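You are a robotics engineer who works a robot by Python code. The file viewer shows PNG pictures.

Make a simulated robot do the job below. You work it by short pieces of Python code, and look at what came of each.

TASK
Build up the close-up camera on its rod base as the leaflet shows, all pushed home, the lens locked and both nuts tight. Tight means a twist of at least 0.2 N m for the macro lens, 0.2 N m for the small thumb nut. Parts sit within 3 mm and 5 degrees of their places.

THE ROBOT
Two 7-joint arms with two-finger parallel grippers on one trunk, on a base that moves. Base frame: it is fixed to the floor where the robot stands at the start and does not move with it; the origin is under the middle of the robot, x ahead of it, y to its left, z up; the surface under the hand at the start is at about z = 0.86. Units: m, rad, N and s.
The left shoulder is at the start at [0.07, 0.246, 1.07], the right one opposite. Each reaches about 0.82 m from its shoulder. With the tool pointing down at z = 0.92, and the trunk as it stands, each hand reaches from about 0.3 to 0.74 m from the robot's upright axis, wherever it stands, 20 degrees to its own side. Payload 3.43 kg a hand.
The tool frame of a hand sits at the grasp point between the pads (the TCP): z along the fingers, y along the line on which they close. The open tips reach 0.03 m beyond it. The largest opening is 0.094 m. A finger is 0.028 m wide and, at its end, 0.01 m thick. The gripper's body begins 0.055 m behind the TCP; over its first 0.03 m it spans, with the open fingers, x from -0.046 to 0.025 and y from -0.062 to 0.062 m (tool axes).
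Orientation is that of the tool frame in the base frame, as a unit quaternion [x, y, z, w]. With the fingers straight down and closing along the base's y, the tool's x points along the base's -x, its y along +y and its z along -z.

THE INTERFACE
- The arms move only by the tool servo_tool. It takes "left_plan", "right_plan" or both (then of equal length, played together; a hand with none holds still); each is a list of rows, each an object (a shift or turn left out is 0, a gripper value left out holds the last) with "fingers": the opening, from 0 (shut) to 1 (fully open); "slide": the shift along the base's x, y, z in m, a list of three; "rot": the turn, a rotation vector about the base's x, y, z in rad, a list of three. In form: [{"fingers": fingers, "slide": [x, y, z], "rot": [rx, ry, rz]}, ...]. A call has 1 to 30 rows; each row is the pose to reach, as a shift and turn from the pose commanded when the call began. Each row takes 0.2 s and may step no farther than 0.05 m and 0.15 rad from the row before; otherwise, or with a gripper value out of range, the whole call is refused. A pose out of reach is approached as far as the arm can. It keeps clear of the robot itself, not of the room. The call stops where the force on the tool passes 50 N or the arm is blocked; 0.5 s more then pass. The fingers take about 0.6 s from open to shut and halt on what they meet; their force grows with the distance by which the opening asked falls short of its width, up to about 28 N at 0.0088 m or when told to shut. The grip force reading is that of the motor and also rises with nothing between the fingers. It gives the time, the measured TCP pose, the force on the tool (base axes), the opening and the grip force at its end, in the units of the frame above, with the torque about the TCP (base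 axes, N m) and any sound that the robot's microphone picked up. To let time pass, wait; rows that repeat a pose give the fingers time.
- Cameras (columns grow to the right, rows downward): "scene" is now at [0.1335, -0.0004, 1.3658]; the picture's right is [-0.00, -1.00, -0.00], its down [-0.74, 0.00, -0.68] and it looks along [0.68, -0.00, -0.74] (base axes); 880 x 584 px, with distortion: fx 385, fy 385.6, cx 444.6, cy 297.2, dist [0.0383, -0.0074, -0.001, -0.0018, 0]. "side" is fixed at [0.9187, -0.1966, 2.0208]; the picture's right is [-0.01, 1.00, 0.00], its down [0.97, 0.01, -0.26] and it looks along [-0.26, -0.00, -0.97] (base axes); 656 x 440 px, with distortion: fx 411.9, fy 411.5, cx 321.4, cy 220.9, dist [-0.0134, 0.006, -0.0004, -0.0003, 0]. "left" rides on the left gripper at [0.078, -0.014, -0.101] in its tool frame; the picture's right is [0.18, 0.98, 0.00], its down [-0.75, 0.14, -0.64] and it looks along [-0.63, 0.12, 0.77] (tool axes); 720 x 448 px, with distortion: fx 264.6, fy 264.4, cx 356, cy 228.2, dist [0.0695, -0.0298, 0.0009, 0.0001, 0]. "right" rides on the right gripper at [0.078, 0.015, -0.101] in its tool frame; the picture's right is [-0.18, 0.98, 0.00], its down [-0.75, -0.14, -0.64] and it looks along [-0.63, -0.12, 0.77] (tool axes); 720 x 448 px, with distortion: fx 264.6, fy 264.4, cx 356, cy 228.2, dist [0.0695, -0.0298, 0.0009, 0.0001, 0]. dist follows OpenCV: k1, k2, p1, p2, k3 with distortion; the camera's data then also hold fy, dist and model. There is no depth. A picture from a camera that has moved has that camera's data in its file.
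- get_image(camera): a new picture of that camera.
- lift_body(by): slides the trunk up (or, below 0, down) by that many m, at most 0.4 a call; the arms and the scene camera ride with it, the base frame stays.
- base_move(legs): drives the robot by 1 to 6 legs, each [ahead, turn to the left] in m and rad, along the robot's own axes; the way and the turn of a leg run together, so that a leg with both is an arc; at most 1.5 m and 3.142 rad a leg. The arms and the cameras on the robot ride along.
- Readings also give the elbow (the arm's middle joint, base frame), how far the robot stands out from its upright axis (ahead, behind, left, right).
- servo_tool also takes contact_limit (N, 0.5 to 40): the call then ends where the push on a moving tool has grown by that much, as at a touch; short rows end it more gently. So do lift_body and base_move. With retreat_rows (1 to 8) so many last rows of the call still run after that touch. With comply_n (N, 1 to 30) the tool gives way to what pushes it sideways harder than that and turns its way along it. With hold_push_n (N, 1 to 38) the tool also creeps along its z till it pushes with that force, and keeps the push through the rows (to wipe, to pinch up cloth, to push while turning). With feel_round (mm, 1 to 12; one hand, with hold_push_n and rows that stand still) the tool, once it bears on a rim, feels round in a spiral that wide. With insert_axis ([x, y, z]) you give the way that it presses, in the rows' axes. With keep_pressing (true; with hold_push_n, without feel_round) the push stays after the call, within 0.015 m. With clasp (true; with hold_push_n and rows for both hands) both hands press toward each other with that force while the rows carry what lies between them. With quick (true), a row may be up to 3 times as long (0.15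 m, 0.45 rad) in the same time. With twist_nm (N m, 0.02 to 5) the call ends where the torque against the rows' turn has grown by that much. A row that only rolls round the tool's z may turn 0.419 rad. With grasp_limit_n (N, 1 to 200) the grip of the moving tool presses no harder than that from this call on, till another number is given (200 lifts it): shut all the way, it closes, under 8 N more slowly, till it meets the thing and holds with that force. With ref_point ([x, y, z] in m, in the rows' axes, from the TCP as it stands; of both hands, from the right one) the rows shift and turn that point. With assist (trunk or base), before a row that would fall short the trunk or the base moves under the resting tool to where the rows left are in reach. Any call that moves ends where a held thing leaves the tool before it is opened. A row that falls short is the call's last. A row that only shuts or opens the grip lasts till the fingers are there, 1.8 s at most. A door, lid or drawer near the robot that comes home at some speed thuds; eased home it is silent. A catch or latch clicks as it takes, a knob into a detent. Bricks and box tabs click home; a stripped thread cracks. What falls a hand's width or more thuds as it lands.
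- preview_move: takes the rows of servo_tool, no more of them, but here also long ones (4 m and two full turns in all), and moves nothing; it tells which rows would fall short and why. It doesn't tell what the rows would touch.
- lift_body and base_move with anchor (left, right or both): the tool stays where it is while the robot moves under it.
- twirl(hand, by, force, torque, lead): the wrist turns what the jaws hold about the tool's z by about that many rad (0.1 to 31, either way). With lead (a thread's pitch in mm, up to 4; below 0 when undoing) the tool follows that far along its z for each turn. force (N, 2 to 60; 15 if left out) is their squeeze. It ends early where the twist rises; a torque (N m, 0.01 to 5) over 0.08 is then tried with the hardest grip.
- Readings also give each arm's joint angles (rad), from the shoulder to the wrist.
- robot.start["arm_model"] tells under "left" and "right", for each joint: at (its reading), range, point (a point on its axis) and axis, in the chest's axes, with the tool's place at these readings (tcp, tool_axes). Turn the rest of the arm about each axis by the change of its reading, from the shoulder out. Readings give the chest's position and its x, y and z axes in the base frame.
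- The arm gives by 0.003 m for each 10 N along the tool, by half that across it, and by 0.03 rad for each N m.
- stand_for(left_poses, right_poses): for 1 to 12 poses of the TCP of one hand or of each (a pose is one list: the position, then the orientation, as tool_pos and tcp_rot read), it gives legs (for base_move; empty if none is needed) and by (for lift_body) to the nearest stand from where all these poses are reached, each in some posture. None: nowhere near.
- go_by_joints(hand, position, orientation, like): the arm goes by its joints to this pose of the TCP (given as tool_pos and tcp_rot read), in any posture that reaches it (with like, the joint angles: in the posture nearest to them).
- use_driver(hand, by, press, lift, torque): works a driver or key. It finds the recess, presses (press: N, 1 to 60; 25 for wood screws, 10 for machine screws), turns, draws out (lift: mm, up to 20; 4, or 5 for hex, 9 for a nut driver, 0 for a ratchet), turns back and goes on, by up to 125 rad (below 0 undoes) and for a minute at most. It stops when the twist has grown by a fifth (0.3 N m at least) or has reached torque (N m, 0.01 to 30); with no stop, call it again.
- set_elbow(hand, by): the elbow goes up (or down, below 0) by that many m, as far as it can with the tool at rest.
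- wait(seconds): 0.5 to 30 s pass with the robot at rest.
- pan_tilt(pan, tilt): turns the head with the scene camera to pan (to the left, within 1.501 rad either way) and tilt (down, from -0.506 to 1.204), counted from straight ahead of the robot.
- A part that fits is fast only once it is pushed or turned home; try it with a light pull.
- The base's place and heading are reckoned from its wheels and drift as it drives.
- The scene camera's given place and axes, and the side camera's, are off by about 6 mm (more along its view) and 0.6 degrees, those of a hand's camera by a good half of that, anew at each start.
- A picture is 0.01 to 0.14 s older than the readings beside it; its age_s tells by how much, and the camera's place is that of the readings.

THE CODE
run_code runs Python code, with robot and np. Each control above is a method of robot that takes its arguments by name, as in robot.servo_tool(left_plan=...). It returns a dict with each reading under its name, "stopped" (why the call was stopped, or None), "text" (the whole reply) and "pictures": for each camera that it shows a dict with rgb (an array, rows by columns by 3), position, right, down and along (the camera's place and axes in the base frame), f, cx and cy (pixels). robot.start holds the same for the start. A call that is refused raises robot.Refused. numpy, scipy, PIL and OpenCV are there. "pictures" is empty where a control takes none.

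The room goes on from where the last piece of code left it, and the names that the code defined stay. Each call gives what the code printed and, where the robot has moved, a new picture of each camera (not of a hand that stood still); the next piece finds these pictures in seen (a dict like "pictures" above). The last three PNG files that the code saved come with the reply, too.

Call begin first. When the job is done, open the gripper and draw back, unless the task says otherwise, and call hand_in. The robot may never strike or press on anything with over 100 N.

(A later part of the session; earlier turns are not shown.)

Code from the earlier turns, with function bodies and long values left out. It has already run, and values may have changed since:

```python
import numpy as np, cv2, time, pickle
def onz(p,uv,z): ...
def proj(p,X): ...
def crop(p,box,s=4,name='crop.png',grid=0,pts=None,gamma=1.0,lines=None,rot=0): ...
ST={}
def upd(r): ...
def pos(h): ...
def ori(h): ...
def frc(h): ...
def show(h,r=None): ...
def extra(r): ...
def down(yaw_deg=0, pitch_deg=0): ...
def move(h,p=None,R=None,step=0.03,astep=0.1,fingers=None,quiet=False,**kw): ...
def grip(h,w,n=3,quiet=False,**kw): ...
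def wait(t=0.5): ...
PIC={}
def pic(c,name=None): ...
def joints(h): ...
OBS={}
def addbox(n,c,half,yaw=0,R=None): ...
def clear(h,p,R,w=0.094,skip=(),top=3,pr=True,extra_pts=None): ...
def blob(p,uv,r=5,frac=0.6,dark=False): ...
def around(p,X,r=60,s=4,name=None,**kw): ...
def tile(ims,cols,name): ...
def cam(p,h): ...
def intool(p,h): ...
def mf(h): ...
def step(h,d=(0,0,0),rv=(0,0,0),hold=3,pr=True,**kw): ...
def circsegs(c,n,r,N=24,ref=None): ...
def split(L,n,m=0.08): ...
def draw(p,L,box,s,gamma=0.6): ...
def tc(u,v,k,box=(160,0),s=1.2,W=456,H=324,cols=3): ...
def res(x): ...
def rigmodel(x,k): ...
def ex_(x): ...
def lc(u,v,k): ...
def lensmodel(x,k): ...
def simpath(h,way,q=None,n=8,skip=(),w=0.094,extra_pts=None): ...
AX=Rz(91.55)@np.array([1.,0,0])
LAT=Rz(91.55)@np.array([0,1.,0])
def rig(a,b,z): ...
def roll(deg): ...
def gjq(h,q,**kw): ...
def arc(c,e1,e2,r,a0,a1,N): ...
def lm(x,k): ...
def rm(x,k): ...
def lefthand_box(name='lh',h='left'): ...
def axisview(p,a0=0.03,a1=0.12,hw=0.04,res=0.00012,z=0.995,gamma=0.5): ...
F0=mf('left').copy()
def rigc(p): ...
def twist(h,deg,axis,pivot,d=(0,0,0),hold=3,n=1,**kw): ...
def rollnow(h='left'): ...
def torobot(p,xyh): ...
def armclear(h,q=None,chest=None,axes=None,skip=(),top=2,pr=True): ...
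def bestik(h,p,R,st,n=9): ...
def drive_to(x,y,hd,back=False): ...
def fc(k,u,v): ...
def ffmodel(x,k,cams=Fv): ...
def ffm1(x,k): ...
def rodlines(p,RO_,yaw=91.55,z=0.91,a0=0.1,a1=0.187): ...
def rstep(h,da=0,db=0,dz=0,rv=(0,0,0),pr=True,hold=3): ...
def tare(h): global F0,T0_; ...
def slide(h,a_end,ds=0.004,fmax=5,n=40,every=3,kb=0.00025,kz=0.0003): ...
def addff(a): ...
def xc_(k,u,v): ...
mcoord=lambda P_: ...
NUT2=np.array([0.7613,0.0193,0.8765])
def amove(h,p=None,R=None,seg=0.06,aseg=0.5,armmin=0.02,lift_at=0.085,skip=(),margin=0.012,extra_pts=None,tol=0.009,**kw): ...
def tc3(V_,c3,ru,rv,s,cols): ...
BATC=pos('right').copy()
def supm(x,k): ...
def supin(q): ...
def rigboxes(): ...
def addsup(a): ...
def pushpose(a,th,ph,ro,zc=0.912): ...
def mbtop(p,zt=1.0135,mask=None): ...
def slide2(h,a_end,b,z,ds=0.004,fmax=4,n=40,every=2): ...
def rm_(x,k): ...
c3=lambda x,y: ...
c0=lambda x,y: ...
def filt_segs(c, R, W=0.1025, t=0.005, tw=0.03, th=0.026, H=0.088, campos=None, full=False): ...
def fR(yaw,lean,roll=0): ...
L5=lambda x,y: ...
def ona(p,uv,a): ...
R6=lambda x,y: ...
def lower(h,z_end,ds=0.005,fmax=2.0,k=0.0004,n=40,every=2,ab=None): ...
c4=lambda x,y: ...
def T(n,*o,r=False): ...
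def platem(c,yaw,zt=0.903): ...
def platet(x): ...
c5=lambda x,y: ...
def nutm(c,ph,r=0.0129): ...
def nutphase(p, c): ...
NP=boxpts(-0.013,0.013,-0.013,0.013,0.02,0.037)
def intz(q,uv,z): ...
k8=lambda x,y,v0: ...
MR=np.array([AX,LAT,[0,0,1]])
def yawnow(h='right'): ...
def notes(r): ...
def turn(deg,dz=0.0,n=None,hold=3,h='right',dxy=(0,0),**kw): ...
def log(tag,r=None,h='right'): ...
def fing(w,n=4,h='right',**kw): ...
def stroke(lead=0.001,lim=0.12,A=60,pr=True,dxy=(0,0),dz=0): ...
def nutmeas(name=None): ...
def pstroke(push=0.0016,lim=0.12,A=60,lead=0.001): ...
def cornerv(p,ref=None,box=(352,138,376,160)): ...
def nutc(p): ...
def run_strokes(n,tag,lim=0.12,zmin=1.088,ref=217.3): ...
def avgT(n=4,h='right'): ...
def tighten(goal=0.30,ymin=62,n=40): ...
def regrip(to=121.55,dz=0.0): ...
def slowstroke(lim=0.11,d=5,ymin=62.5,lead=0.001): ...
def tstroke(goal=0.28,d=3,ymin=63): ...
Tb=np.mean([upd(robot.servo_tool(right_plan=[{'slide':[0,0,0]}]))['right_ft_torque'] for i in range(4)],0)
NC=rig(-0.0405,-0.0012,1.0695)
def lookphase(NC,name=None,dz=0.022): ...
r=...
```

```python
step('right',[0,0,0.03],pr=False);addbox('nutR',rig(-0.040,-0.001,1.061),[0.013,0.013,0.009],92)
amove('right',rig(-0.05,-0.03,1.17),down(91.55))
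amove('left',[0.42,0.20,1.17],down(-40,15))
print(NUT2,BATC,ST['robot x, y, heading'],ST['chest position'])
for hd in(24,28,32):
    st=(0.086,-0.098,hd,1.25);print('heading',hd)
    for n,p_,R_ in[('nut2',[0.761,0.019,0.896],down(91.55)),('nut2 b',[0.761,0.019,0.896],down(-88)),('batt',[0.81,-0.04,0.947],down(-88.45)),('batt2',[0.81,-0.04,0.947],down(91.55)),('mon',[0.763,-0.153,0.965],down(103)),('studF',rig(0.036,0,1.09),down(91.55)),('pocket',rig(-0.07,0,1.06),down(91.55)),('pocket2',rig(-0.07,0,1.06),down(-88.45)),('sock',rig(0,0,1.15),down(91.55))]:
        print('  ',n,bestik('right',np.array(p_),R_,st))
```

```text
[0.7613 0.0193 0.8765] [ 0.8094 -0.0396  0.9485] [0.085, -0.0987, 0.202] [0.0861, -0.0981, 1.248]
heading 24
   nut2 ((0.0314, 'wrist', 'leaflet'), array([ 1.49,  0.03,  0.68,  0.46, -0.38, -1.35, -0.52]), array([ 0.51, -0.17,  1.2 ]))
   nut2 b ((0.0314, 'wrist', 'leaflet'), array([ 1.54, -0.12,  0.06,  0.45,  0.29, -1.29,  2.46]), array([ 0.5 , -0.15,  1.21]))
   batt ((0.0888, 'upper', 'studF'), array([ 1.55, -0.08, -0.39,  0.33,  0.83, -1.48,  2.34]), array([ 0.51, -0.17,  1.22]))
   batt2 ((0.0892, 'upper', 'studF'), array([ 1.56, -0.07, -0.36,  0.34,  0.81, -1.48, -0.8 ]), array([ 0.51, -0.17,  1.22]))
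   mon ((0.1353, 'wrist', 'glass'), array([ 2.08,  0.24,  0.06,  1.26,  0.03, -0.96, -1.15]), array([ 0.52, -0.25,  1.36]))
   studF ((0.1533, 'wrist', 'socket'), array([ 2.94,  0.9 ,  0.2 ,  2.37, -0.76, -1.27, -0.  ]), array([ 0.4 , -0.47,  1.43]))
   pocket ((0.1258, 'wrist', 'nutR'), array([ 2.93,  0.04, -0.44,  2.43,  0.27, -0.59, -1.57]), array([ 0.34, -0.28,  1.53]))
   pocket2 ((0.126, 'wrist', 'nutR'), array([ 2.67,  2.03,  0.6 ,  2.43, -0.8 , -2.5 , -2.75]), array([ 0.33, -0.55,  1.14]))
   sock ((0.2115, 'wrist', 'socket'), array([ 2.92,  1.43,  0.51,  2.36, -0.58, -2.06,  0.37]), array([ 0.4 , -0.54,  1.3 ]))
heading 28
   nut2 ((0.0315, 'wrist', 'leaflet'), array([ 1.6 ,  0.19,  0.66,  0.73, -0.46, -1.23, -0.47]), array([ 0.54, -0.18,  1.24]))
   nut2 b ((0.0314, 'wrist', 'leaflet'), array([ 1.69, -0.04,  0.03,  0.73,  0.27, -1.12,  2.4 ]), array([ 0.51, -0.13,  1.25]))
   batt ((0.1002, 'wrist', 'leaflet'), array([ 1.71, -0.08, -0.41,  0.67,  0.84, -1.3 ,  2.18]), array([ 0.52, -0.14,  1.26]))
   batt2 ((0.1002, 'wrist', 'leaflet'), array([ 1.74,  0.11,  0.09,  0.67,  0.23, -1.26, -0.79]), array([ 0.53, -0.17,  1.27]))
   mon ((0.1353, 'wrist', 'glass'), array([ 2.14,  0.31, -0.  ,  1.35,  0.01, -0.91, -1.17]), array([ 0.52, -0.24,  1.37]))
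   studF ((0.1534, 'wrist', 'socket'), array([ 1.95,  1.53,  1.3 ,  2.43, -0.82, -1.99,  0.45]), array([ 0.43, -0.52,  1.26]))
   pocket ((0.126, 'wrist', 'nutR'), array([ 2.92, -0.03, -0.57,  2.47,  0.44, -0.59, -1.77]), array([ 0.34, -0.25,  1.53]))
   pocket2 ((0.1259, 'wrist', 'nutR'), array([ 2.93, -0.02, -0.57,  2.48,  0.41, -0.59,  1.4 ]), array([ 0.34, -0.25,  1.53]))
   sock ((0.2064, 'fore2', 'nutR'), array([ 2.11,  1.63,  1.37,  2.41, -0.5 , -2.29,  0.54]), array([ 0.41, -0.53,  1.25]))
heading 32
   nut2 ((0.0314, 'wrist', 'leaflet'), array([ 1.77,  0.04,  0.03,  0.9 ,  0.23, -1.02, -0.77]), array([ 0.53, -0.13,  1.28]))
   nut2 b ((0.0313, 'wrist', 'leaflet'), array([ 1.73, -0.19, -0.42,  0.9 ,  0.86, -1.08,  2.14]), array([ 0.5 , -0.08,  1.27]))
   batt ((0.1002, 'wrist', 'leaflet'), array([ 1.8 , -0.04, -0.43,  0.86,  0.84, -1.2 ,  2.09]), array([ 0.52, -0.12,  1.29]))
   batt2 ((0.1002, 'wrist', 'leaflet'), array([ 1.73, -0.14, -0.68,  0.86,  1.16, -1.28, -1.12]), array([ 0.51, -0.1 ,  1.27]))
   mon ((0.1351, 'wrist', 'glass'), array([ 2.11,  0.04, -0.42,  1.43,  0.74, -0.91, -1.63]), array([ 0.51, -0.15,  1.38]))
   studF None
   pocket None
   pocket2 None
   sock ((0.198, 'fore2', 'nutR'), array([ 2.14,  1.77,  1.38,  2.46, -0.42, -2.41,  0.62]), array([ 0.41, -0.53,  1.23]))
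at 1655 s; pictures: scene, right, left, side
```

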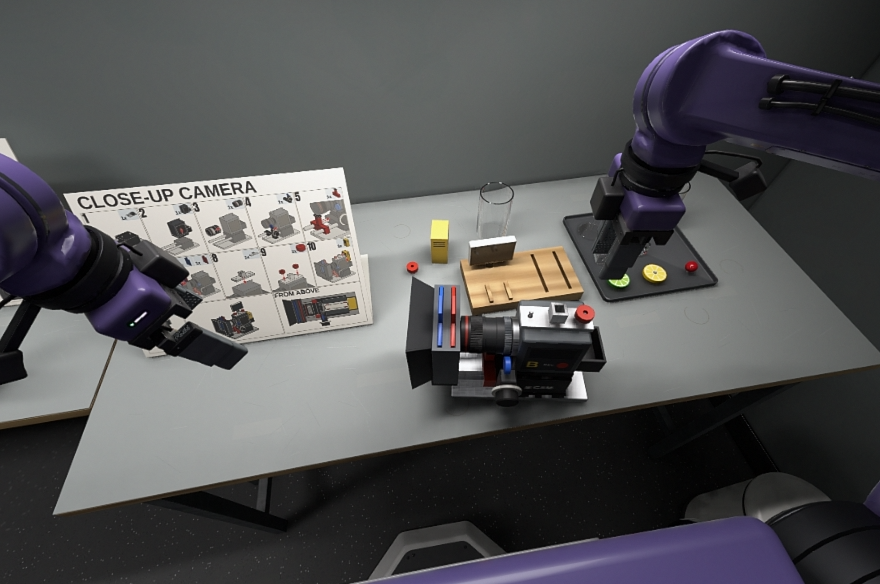

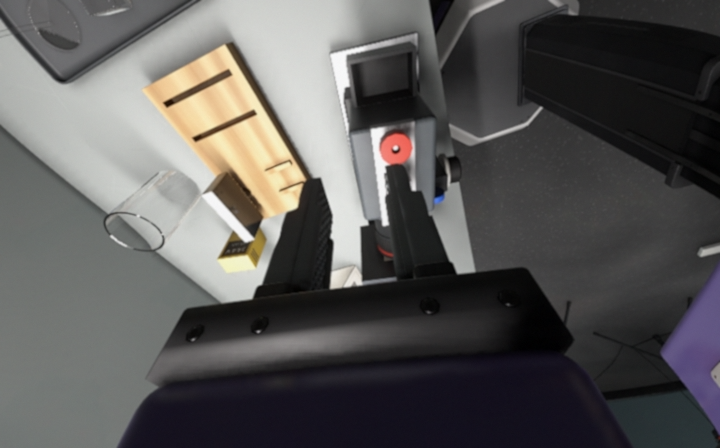

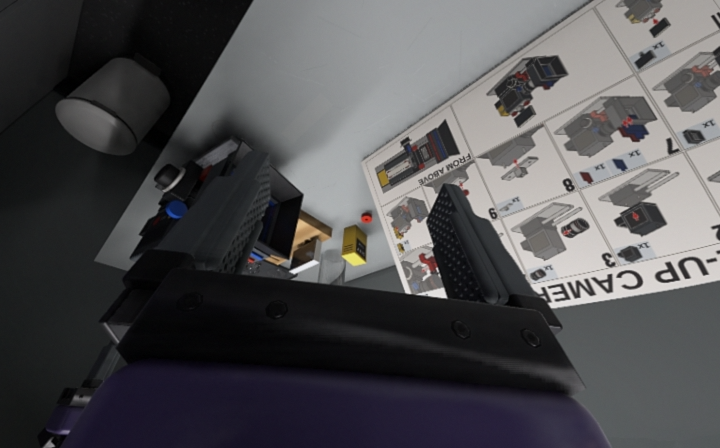

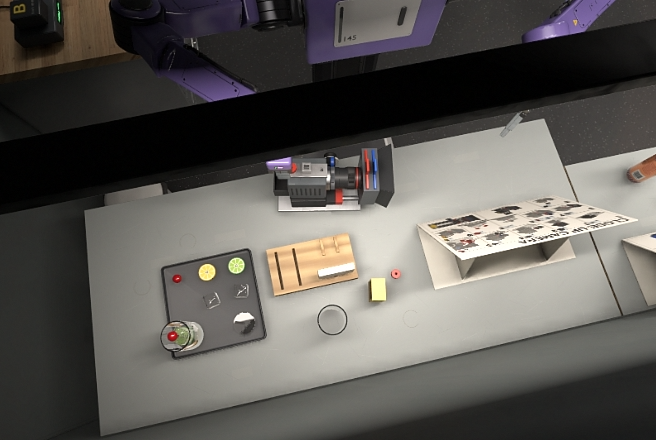

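```python
amove('right',[0.62,-0.30,1.18],down(71.55))
r=upd(robot.base_move(legs=[[0,float(np.radians(20.5))]]));extra(r);print(ST['robot x, y, heading'],r['stopped']);show('right');joints('right')
amove('right',[0.745,0.0,1.10],down(91.55),margin=0.015)
amove('right',[0.757,0.015,0.99],down(91.55),margin=0.015,step=0.02);wait(0.5);joints('right');armclear('right');clear('right',pos('right'),ori('right'),0.034)
a=cam(pic('right','n2a'),'right');around(a,NUT2,40,10,'b.png',pts=proj(a,NUT2),grid=10)
```

```text
[0.0856, -0.0946, 0.564] None
right pos [ 0.6564 -0.0989  1.1772] x [ 0.037 -0.999  0.003] z [-0.003 -0.003 -1.   ] F [-0.3, 0.4, -0.1] T [0.01, 0.0, 0.02] open 0.0344 grip 0.1 stop None
right [2.494, 0.988, 0.782, 1.812, -0.543, -1.824, 0.141] elbow [0.505, -0.4002, 1.378] chest [0.0862, -0.0964, 1.249]
right [1.824, 0.513, 0.862, 1.122, -0.698, -1.379, -0.215] elbow [0.5613, -0.2368, 1.2963] chest [0.0856, -0.0973, 1.25]
arm clear [(0.0494, 'wrist', 'leaflet'), (0.0624, 'fore2', 'leaflet')]
clear [(0.0276, 'finger', 'batt'), (0.0379, 'body', 'leaflet'), (0.0682, 'finger', 'leaflet')]
at 1665 s; pictures: scene, right, left, side, b.png
```

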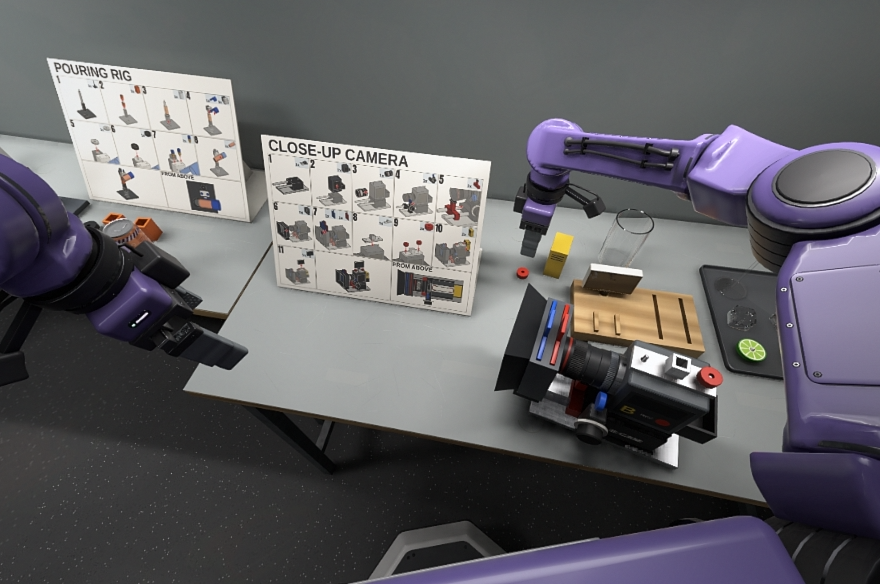

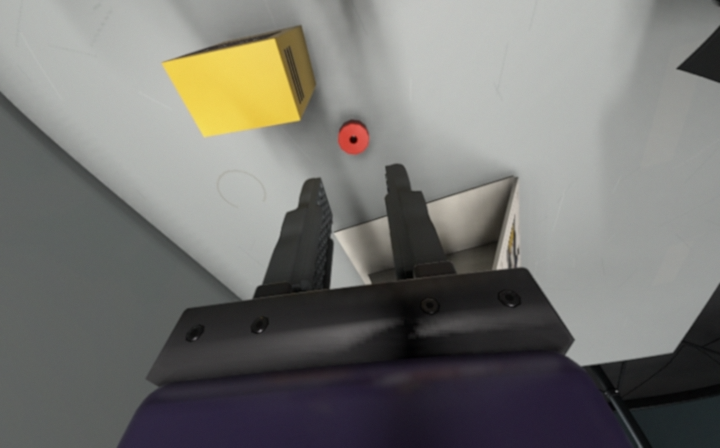

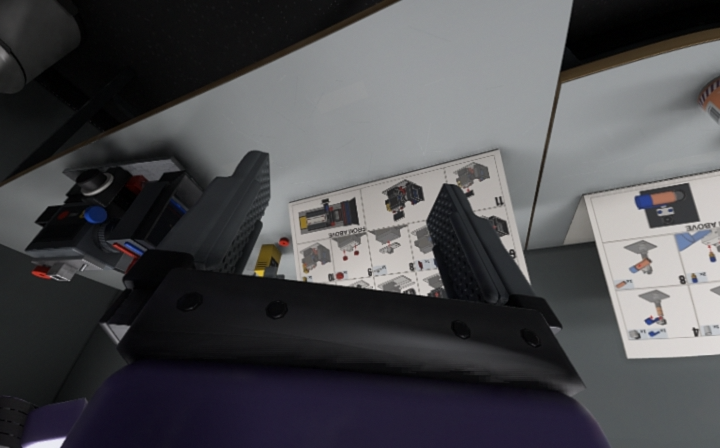

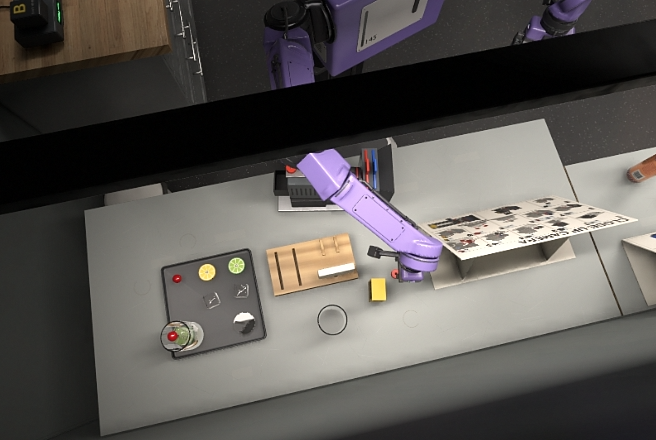

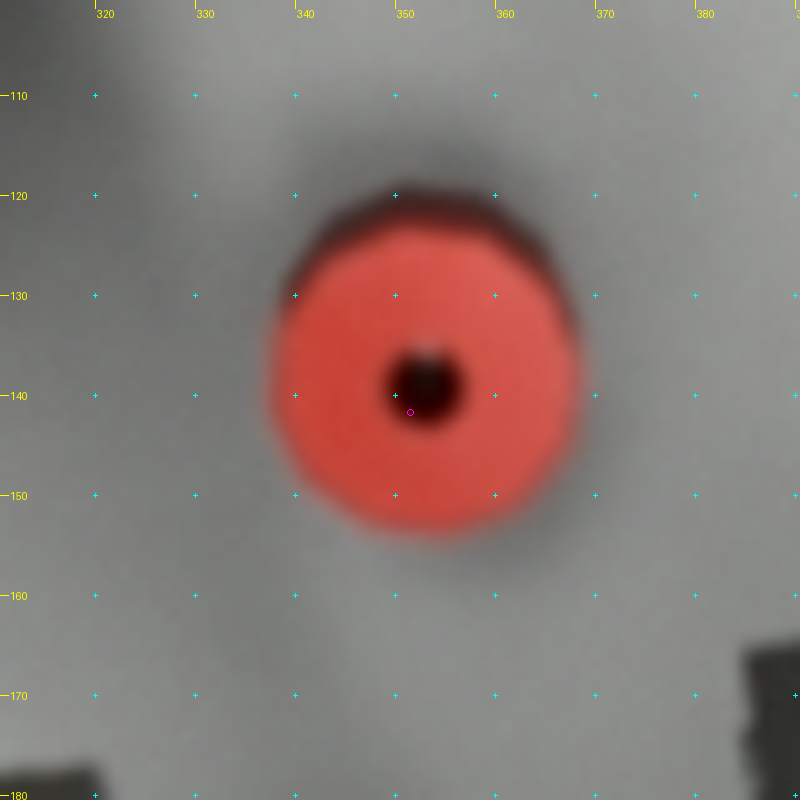

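```python
c=onz(a,(353,138.7),0.8768)
for k in range(3): r0,dxy,ph,amp=nutphase(a,c);c[:2]+=dxy
print(c,ph);Rn=down(91.55);PN=np.array([*c[:2],0.8965])
clear('right',PN,Rn,0.04,skip=('nut2',),top=4)
grip('right',0.04,n=4,quiet=True)
amove('right',[*PN[:2],0.925],Rn,step=0.012,skip=('nut2',),margin=0.008,lift_at=0.05)
wait(0.5);p=pic('right','n2c');q=intool(p,'right');h_=pos('right')[2]-0.8768
u=blob(q,proj(q,np.array([0,0,h_])),r=8,dark=True);off=intz(q,u,h_);print(off);armclear('right')
tare('right')
PN[:2]=(pos('right')+ori('right').apply(off))[:2];print(PN)
move('right',PN,Rn,step=0.008,tol=0.009,contact_limit=3)
r=upd(robot.servo_tool(right_plan=[{'fingers':float(w/0.094)} for w in(0.035,0.031,0.027,0.024,0.021,0.018,0.015,0.011,0.006,0,0,0)]));extra(r);wait(0.6);show('right');print(mf('right')-F0)
PNpick=pos('right').copy()
for i in range(2): r=step('right',[0,0,0.003],hold=2)
move('right',[*PN[:2],0.98],Rn,step=0.015,tol=0.009);wait(0.5)
q=intool(pic('right','n2d'),'right');hN=PNpick[2]-0.8768
u=blob(q,proj(q,np.array([0,0,hN])),r=8,dark=True);offN=intz(q,u,hN);print(offN)
crop(q,(300,140,420,240),9,'a.png',pts=[u,proj(q,np.array([0,0,hN]))],gamma=0.7)
```

```text
[0.7597 0.0171 0.8768] -0.9278029743384147
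clear [(0.0065, 'finger', 'table'), (0.0168, 'body', 'batt'), (0.024, 'finger', 'batt'), (0.0264, 'cam', 'monitor')]
[-0.0002  0.0003  0.0483]
arm clear [(0.0349, 'wrist', 'leaflet'), (0.0479, 'fore2', 'leaflet')]
tare [-0.2   0.22  0.29] [ 0.    -0.007 -0.01 ]
[0.7591 0.0172 0.8965]
  >> right joints allow a turn about the tool's z of: [3.84, -2.793]
right pos [0.759  0.0166 0.8966] x [ 0.031 -0.999 -0.01 ] z [-0.002  0.01  -1.   ] F [0.4, 0.3, 0.8] T [0.0, -0.02, 0.02] open 0.0403 grip 0.1 stop None
  >> right joints allow a turn about the tool's z of: [3.84, -2.793]
right pos [0.7586 0.0179 0.8961] x [ 0.03  -1.    -0.007] z [-0.002  0.007 -1.   ] F [-0.1, 0.2, -1.3] T [0.0, 0.01, 0.01] open 0.0243 grip 27.3 stop None
[-0.08 -0.32 -0.43]
[0.7601 0.0164 0.9003] F [0.1 0.  0.2] T [-0.03, 0.0, 0.01] 0.0243
[0.76   0.0165 0.9025] F [-0.2  0.1  0. ] T [0.0, 0.0, 0.0] 0.0243
  >> right joints allow a turn about the tool's z of: [3.84, -2.967]
right pos [0.7593 0.0175 0.9789] x [ 0.028 -1.     0.003] z [-0.003 -0.003 -1.   ] F [0.0, 0.2, -0.2] T [-0.01, -0.02, 0.0] open 0.0243 grip 27.6 stop None
[-0.0003 -0.0003  0.0193]
at 1680 s; pictures: scene, right, side, a.png
```

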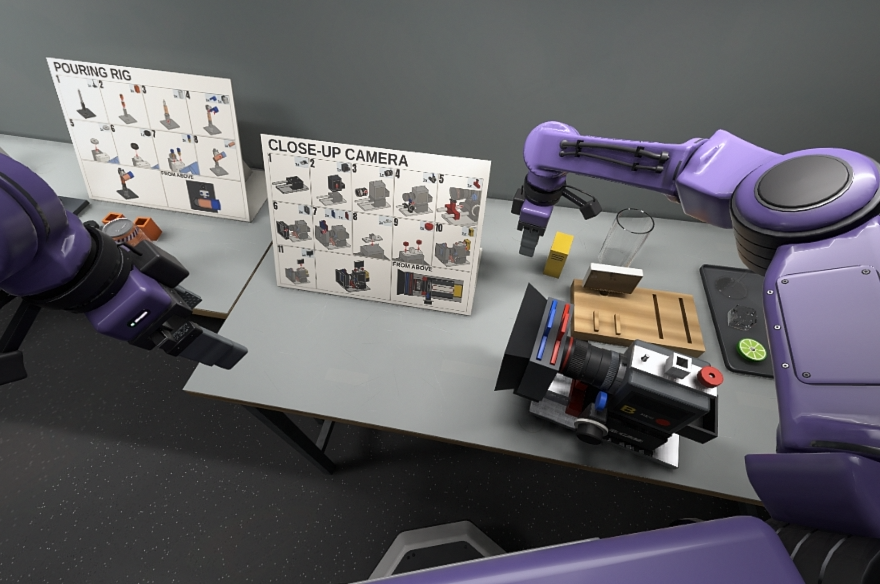

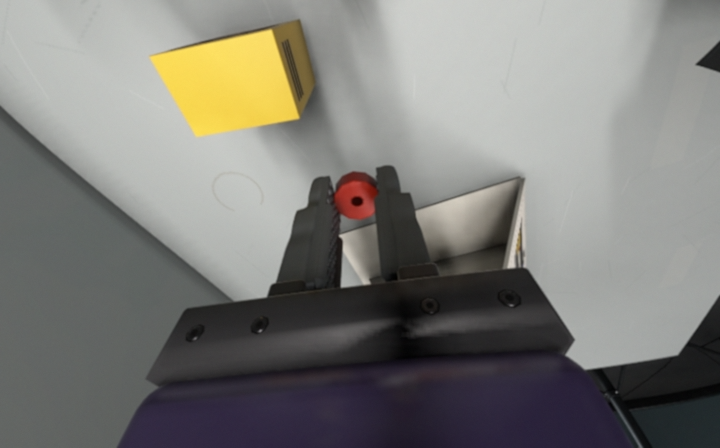

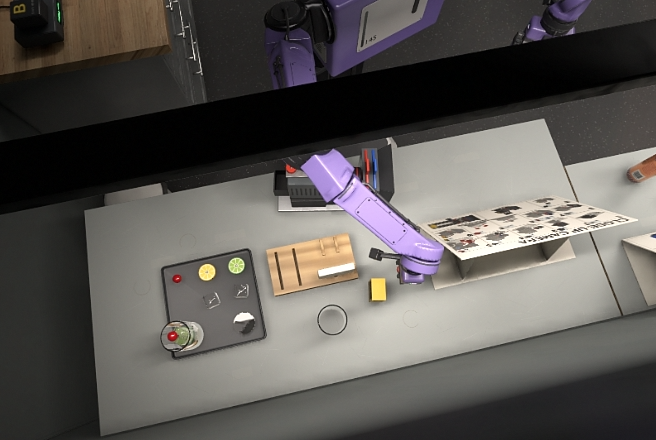

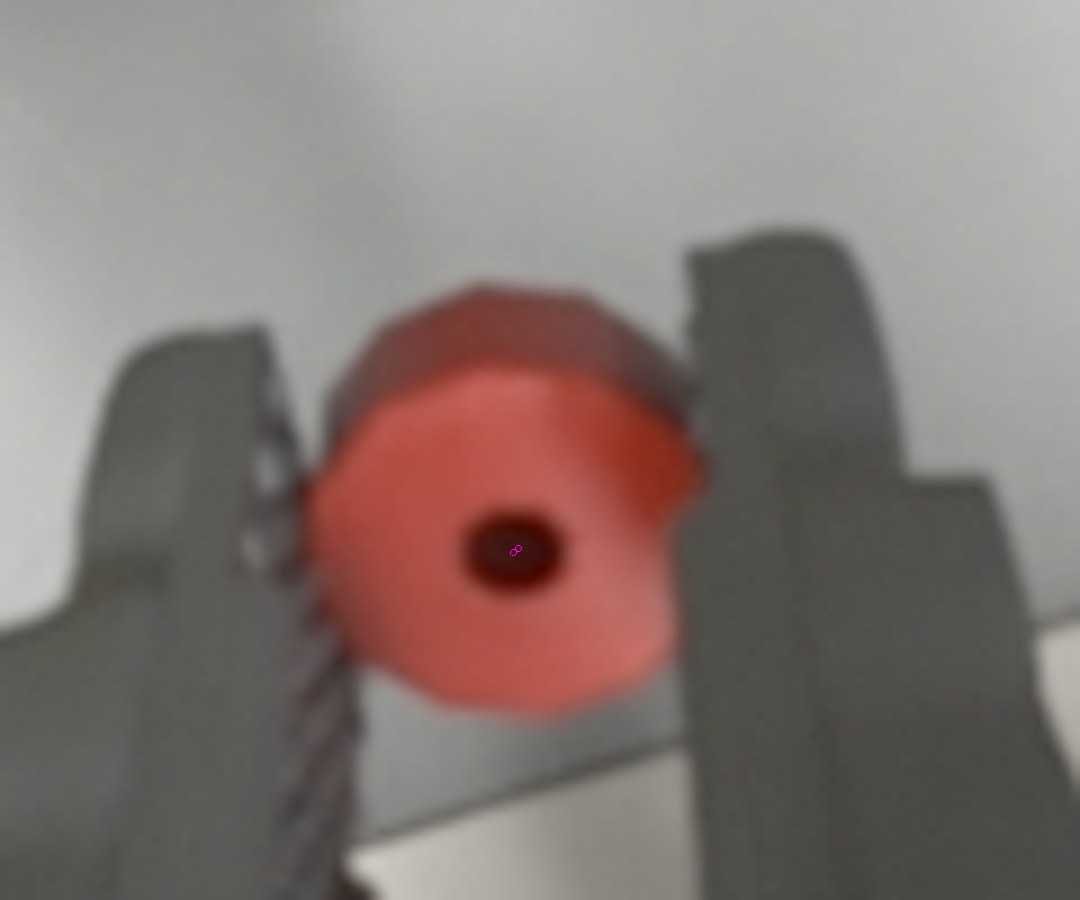

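```python
OBS.pop('nut2')
amove('right',[0.745,-0.01,1.10],down(91.55),extra_pts=NP,margin=0.015,step=0.02)
amove('right',[0.66,-0.10,1.18],down(91.55),extra_pts=NP)
r=upd(robot.base_move(legs=[[0,float(0.202-ST['robot x, y, heading'][2])]]));extra(r);print(ST['robot x, y, heading'],r['stopped']);show('right')
amove('right',rig(0.036,0,1.16),down(91.55),extra_pts=NP,step=0.025)
move('right',rig(0.036,0,1.14),down(91.55),step=0.01,tol=0.009)
wait(0.5);p=pic('right','n2e');cp=cam(p,'right');joints('right')
crop(p,(290,40,430,240),6,'a.png',grid=10,pts=proj(cp,np.array([rig(0.036,0,1.0655),rig(0.036,0,1.052),rig(-0.0395,-0.0003,1.0695)])),gamma=1.0)
```

```text
[0.0856, -0.0955, 0.201] None
right pos [ 0.6228 -0.3017  1.183 ] x [-0.329 -0.944  0.003] z [-0.003 -0.002 -1.   ] F [0.0, -0.2, 0.2] T [0.02, 0.04, -0.01] open 0.0243 grip 28.1 stop None
  >> right joints allow a turn about the tool's z of: [3.84, -4.014]
right pos [ 0.5234 -0.1947  1.1397] x [ 0.023 -1.    -0.003] z [-0.003  0.003 -1.   ] F [0.8, 0.2, -0.3] T [0.01, 0.03, 0.02] open 0.0243 grip 28.1 stop None
right [2.435, 0.86, 0.894, 2.136, -0.627, -1.593, 0.11] elbow [0.3905, -0.497, 1.3935] chest [0.0862, -0.0978, 1.248]
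at 1693 s; pictures: scene, right, left, side, a.png
```

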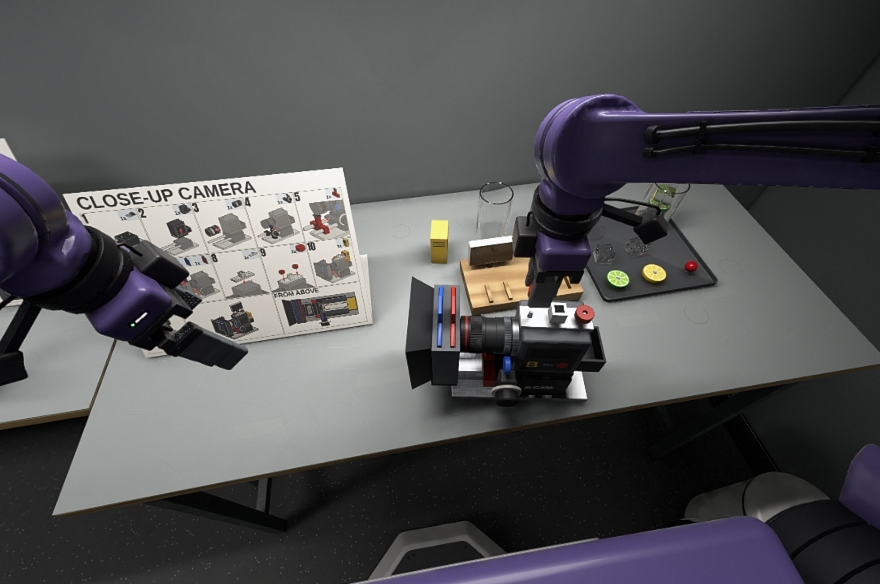

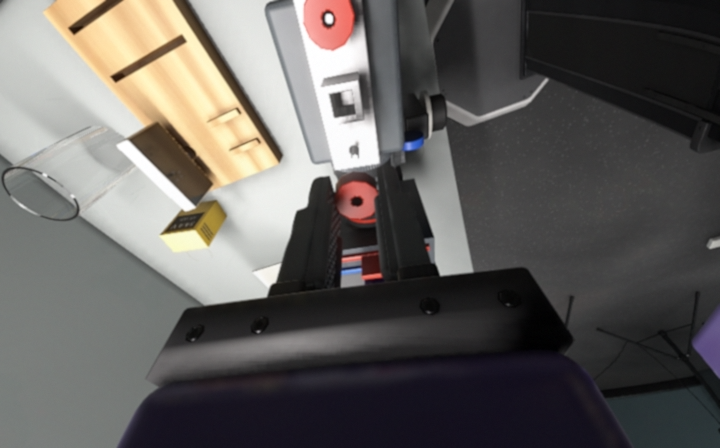

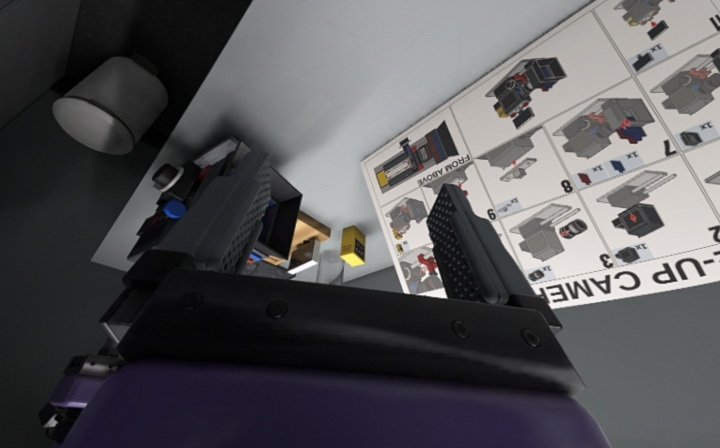

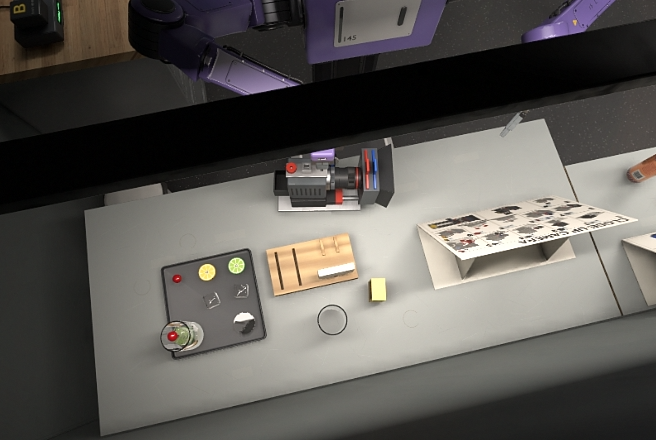

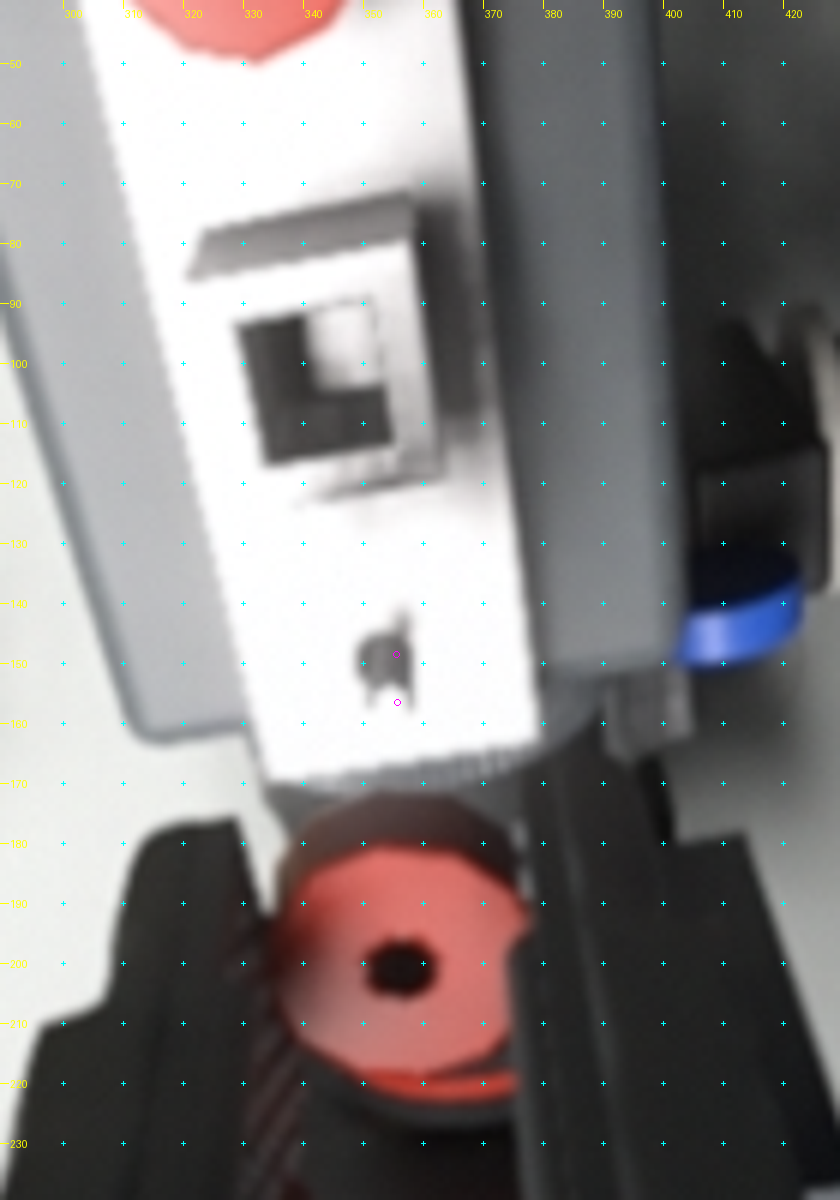

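```python
q=intool(p,'right');zt=pos('right')[2]
t1=intz(q,(354.3,157.0),zt-1.0655);t2=intz(q,(353.3,149.1),zt-1.052);print(t1,t2,rigc(pos('right')))
for t in(t1,t2): print(rigc(pos('right')+ori('right').apply(t)))
print(rigc(onz(cp,(354.3,157.0),1.0655)))
d=ori('right').apply([t1[0]-offN[0],t1[1]-offN[1],0])-0.0007*AX-0.0003*LAT;print(d@AX,d@LAT)
tare('right')
step('right',[d[0],d[1],-0.015],pr=False);step('right',[0,0,-0.013],pr=False);rstep('right',0,0,-0.005)
for i in range(16):
    f=rstep('right',0,0,-0.001)
    if np.linalg.norm(f)>1.8: break
crop(pic('right','n2f'),(290,100,430,240),8,'a.png',gamma=0.8)
```

```text
[ 0.     -0.0014  0.0742] [ 0.0001 -0.0021  0.0877] [0.0354 0.0002 1.1397]
[ 0.0356 -0.0009  1.0655]
[ 0.0356 -0.0016  1.052 ]
[ 0.0361 -0.001   1.0655]
-0.0009848424914231306 -0.001352852664173983
tare [ 0.   -0.03  0.03] [-0.007 -0.013 -0.003]
[  34.8   -1.8 1105.8] F [ 0.2 -0.2 -0.7] T [-0.01  0.01  0.01] 
[  34.9   -2.4 1105.5] F [-0.1  0.  -0.4] T [-0.01  0.02  0.  ] 
[  33.3   -3.1 1104. ] F [-0.2  0.2 -0.2] T [0.01 0.03 0.01] 
[  34.5   -2.3 1103.8] F [-0.1 -0.2  0.1] T [ 0.01 -0.02 -0.04] 
[  35.4   -3.2 1102.7] F [ 0.1  0.  -0.1] T [ 0.   -0.04  0.02] 
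[  34.2   -2.2 1101.8] F [-0.3  0.2 -0.1] T [-0.01  0.03  0.02] 
[  34.3   -2.2 1101.7] F [-0.2 -0.3  2.5] T [0.04 0.   0.  ]
at 1704 s; pictures: scene, right, side, a.png
```

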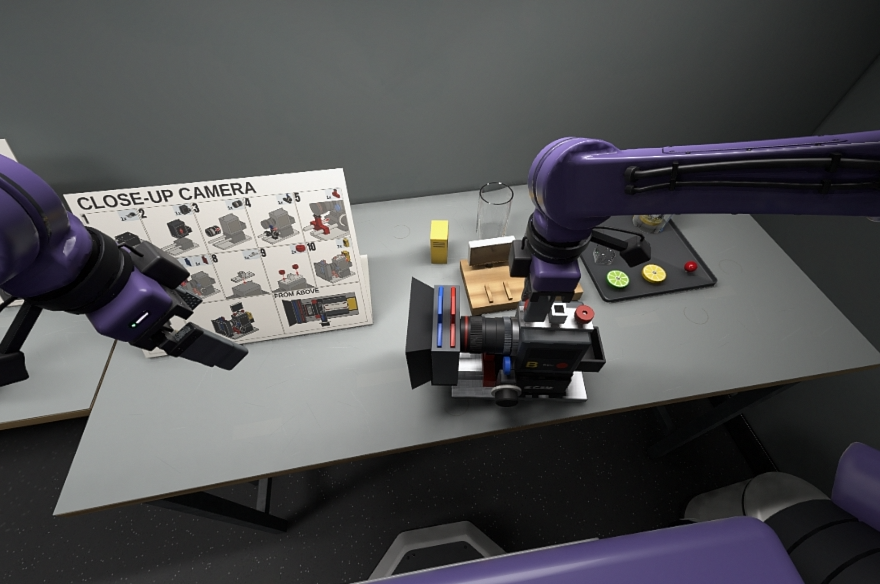

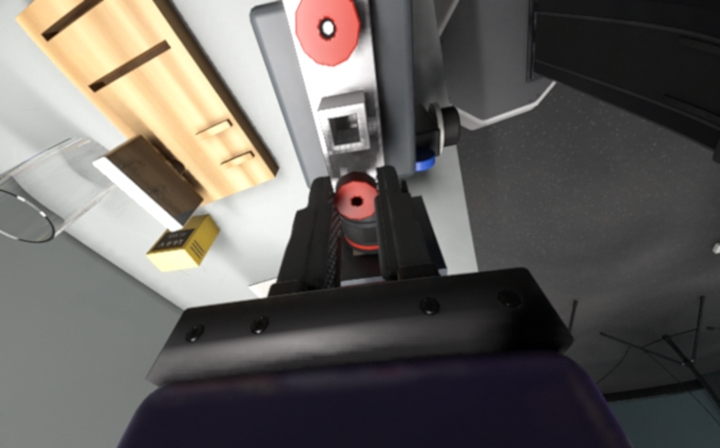

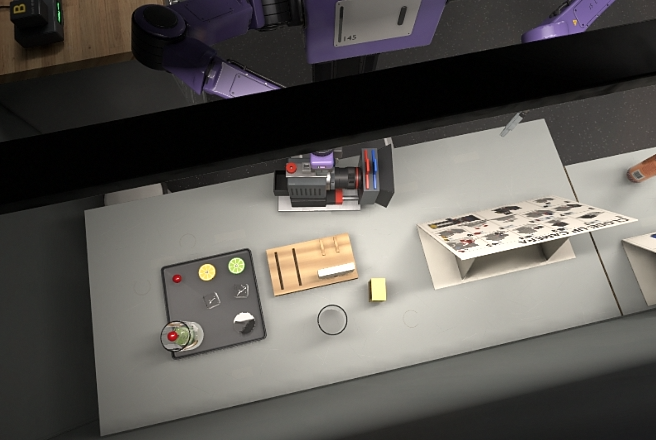

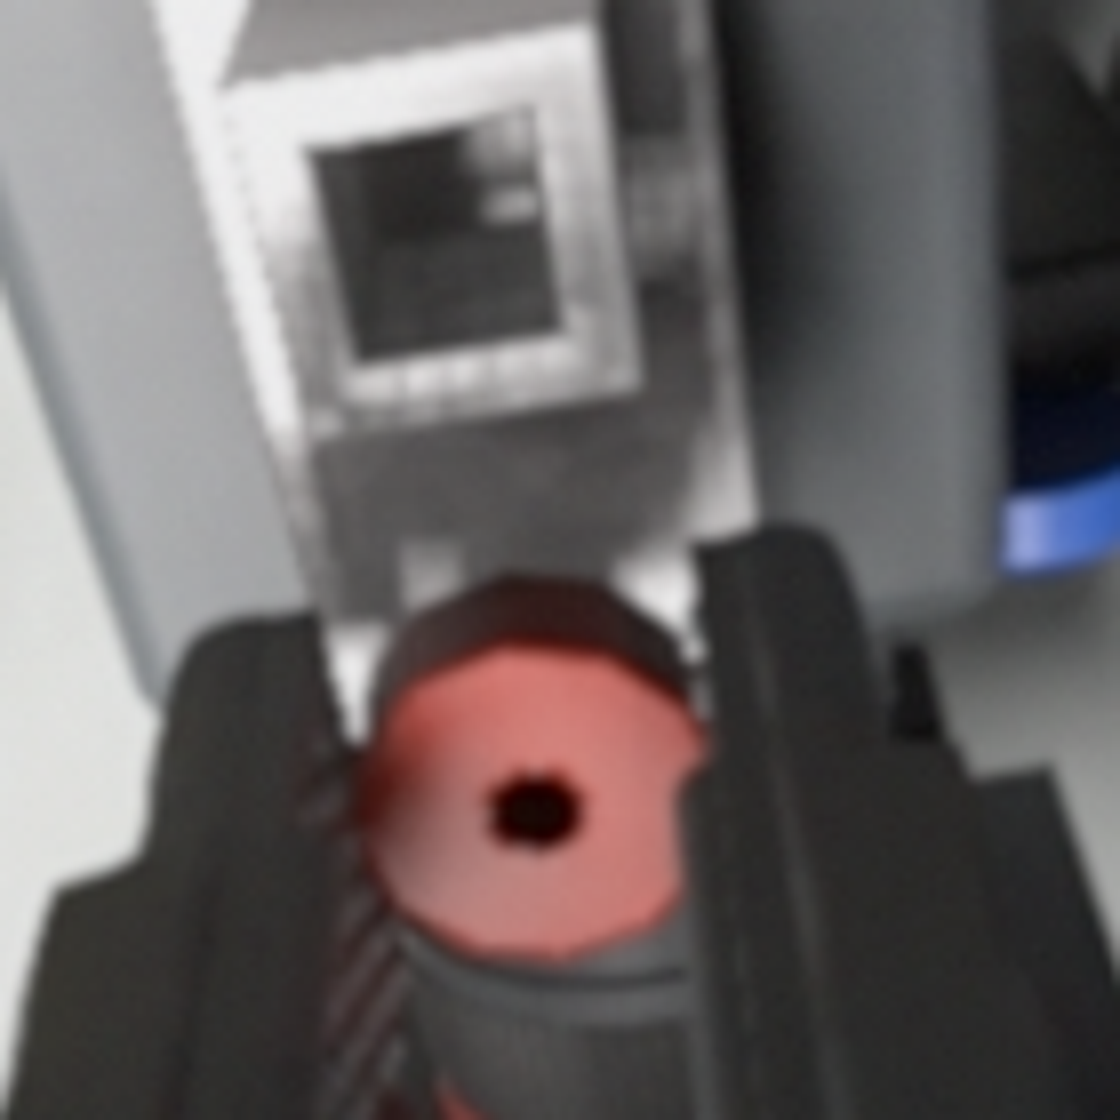

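```python
q2=intool(PIC['n2f'],'right');z2=pos('right')[2]
A=np.array([intz(q,(290+x/6-.5,40+y/6-.5),zt-1.073) for x,y in((234,323),(372,295),(394,443),(264,467))])
B=np.array([intz(q2,(290+x/8-.5,100+y/8-.5),z2-1.073) for x,y in((305,150),(535,103),(567,333),(356,365))])
print(A.round(4),B.round(4));sh=(B-A).mean(0)[:2];print('stud in tool',t1[:2]+sh,'hole',t2[:2]+sh,'from socket',B.mean(0)[:2]-[0.038,0],'nut',offN[:2])
for da,db in[(0.0005,0.0006),(0.0005,0.0003),(0,0.0005)]:
    print(da,db,end=' ');f=rstep('right',da,db,0)
    if f[2]<0.8: break
```

```text
[[ 0.0443 -0.0082  0.0667]
 [ 0.0442  0.0054  0.0667]
 [ 0.0308  0.005   0.0667]
 [ 0.031  -0.0085  0.0667]] [[ 0.0423 -0.0064  0.0287]
 [ 0.0424  0.0075  0.0287]
 [ 0.0286  0.007   0.0287]
 [ 0.0291 -0.0065  0.0287]]
stud in tool [-0.0019  0.0006] hole [-0.0019 -0.0001] from socket [-0.0024  0.0004] nut [-0.0003 -0.0003]
0.0005 0.0006 [  35.    -1.4 1100.4] F [0.3 0.1 0. ] T [ 0.05 -0.02  0.01]
at 1705 s; pictures: scene, side
```

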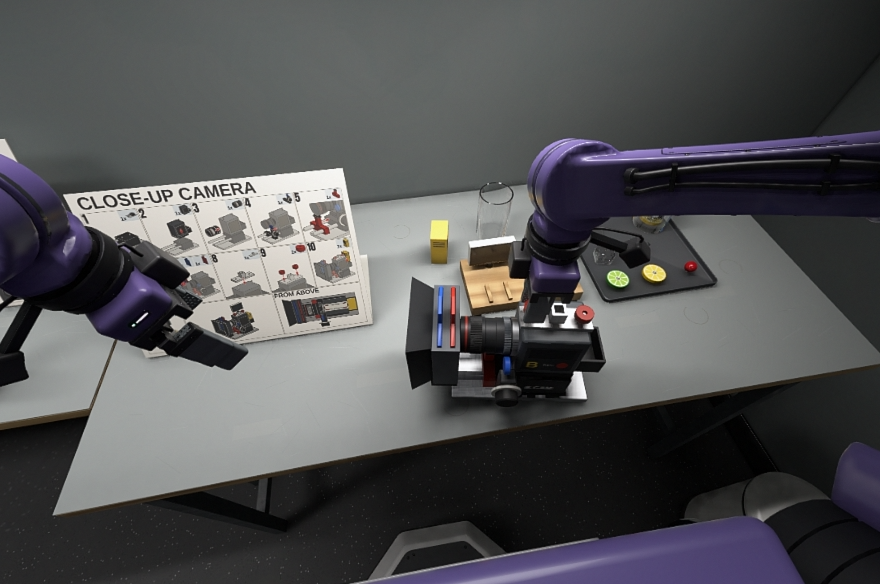

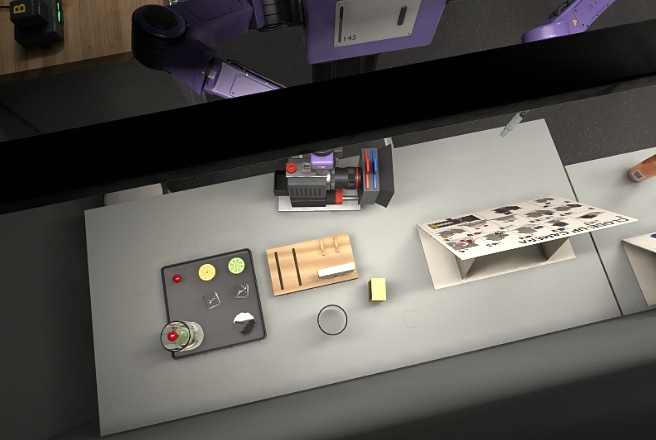

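```python
f=rstep('right',0.0002,0,0)
for i in range(16):
    f=rstep('right',np.clip(0.0003*f[0],-.0005,.0005),np.clip(0.0003*f[1],-.0005,.0005),-0.0008)
    if f[2]>2.5: break
print(yawnow())
```

```text
[  35.1   -1.6 1100.6] F [ 0.4  0.1 -0.7] T [ 0.02 -0.01  0.04] 
[  35.    -1.3 1099.9] F [ 0.1 -0.  -0. ] T [-0.01  0.02  0.05] 
[  35.    -1.3 1100. ] F [ 0.3 -0.2 -0. ] T [ 0.01  0.   -0.04] 
[  36.    -1.4 1097.4] F [ 0.3 -0.1 -0.1] T [-0.01 -0.01  0.01] 
[  34.7   -1.4 1097. ] F [ 0.1  0.2 -0. ] T [ 0.01 -0.02 -0.01] 
[  34.5   -1.6 1095.2] F [-0.   0.3  0. ] T [ 0.04 -0.04 -0.02] 
[  34.5   -1.6 1095.1] F [ 0.2  0.4 -0.2] T [ 0.01 -0.03  0.01] 
[  35.8   -0.9 1095.1] F [-0.2  0.7  0.1] T [0.02 0.01 0.01] 
[  35.7   -0.8 1092.9] F [-0.2  0.4 -0.6] T [-0.01 -0.01 -0.09] 
[  35.7   -0.8 1092.9] F [-0.2  0.3  0.1] T [ 0.02 -0.03 -0.06] 
[  35.7   -0.7 1092.9] F [-0.3  0.1  2.5] T [-0.06 -0.03 -0.08] 
91.29682513243795
at 1714 s; pictures: scene, right, side
```

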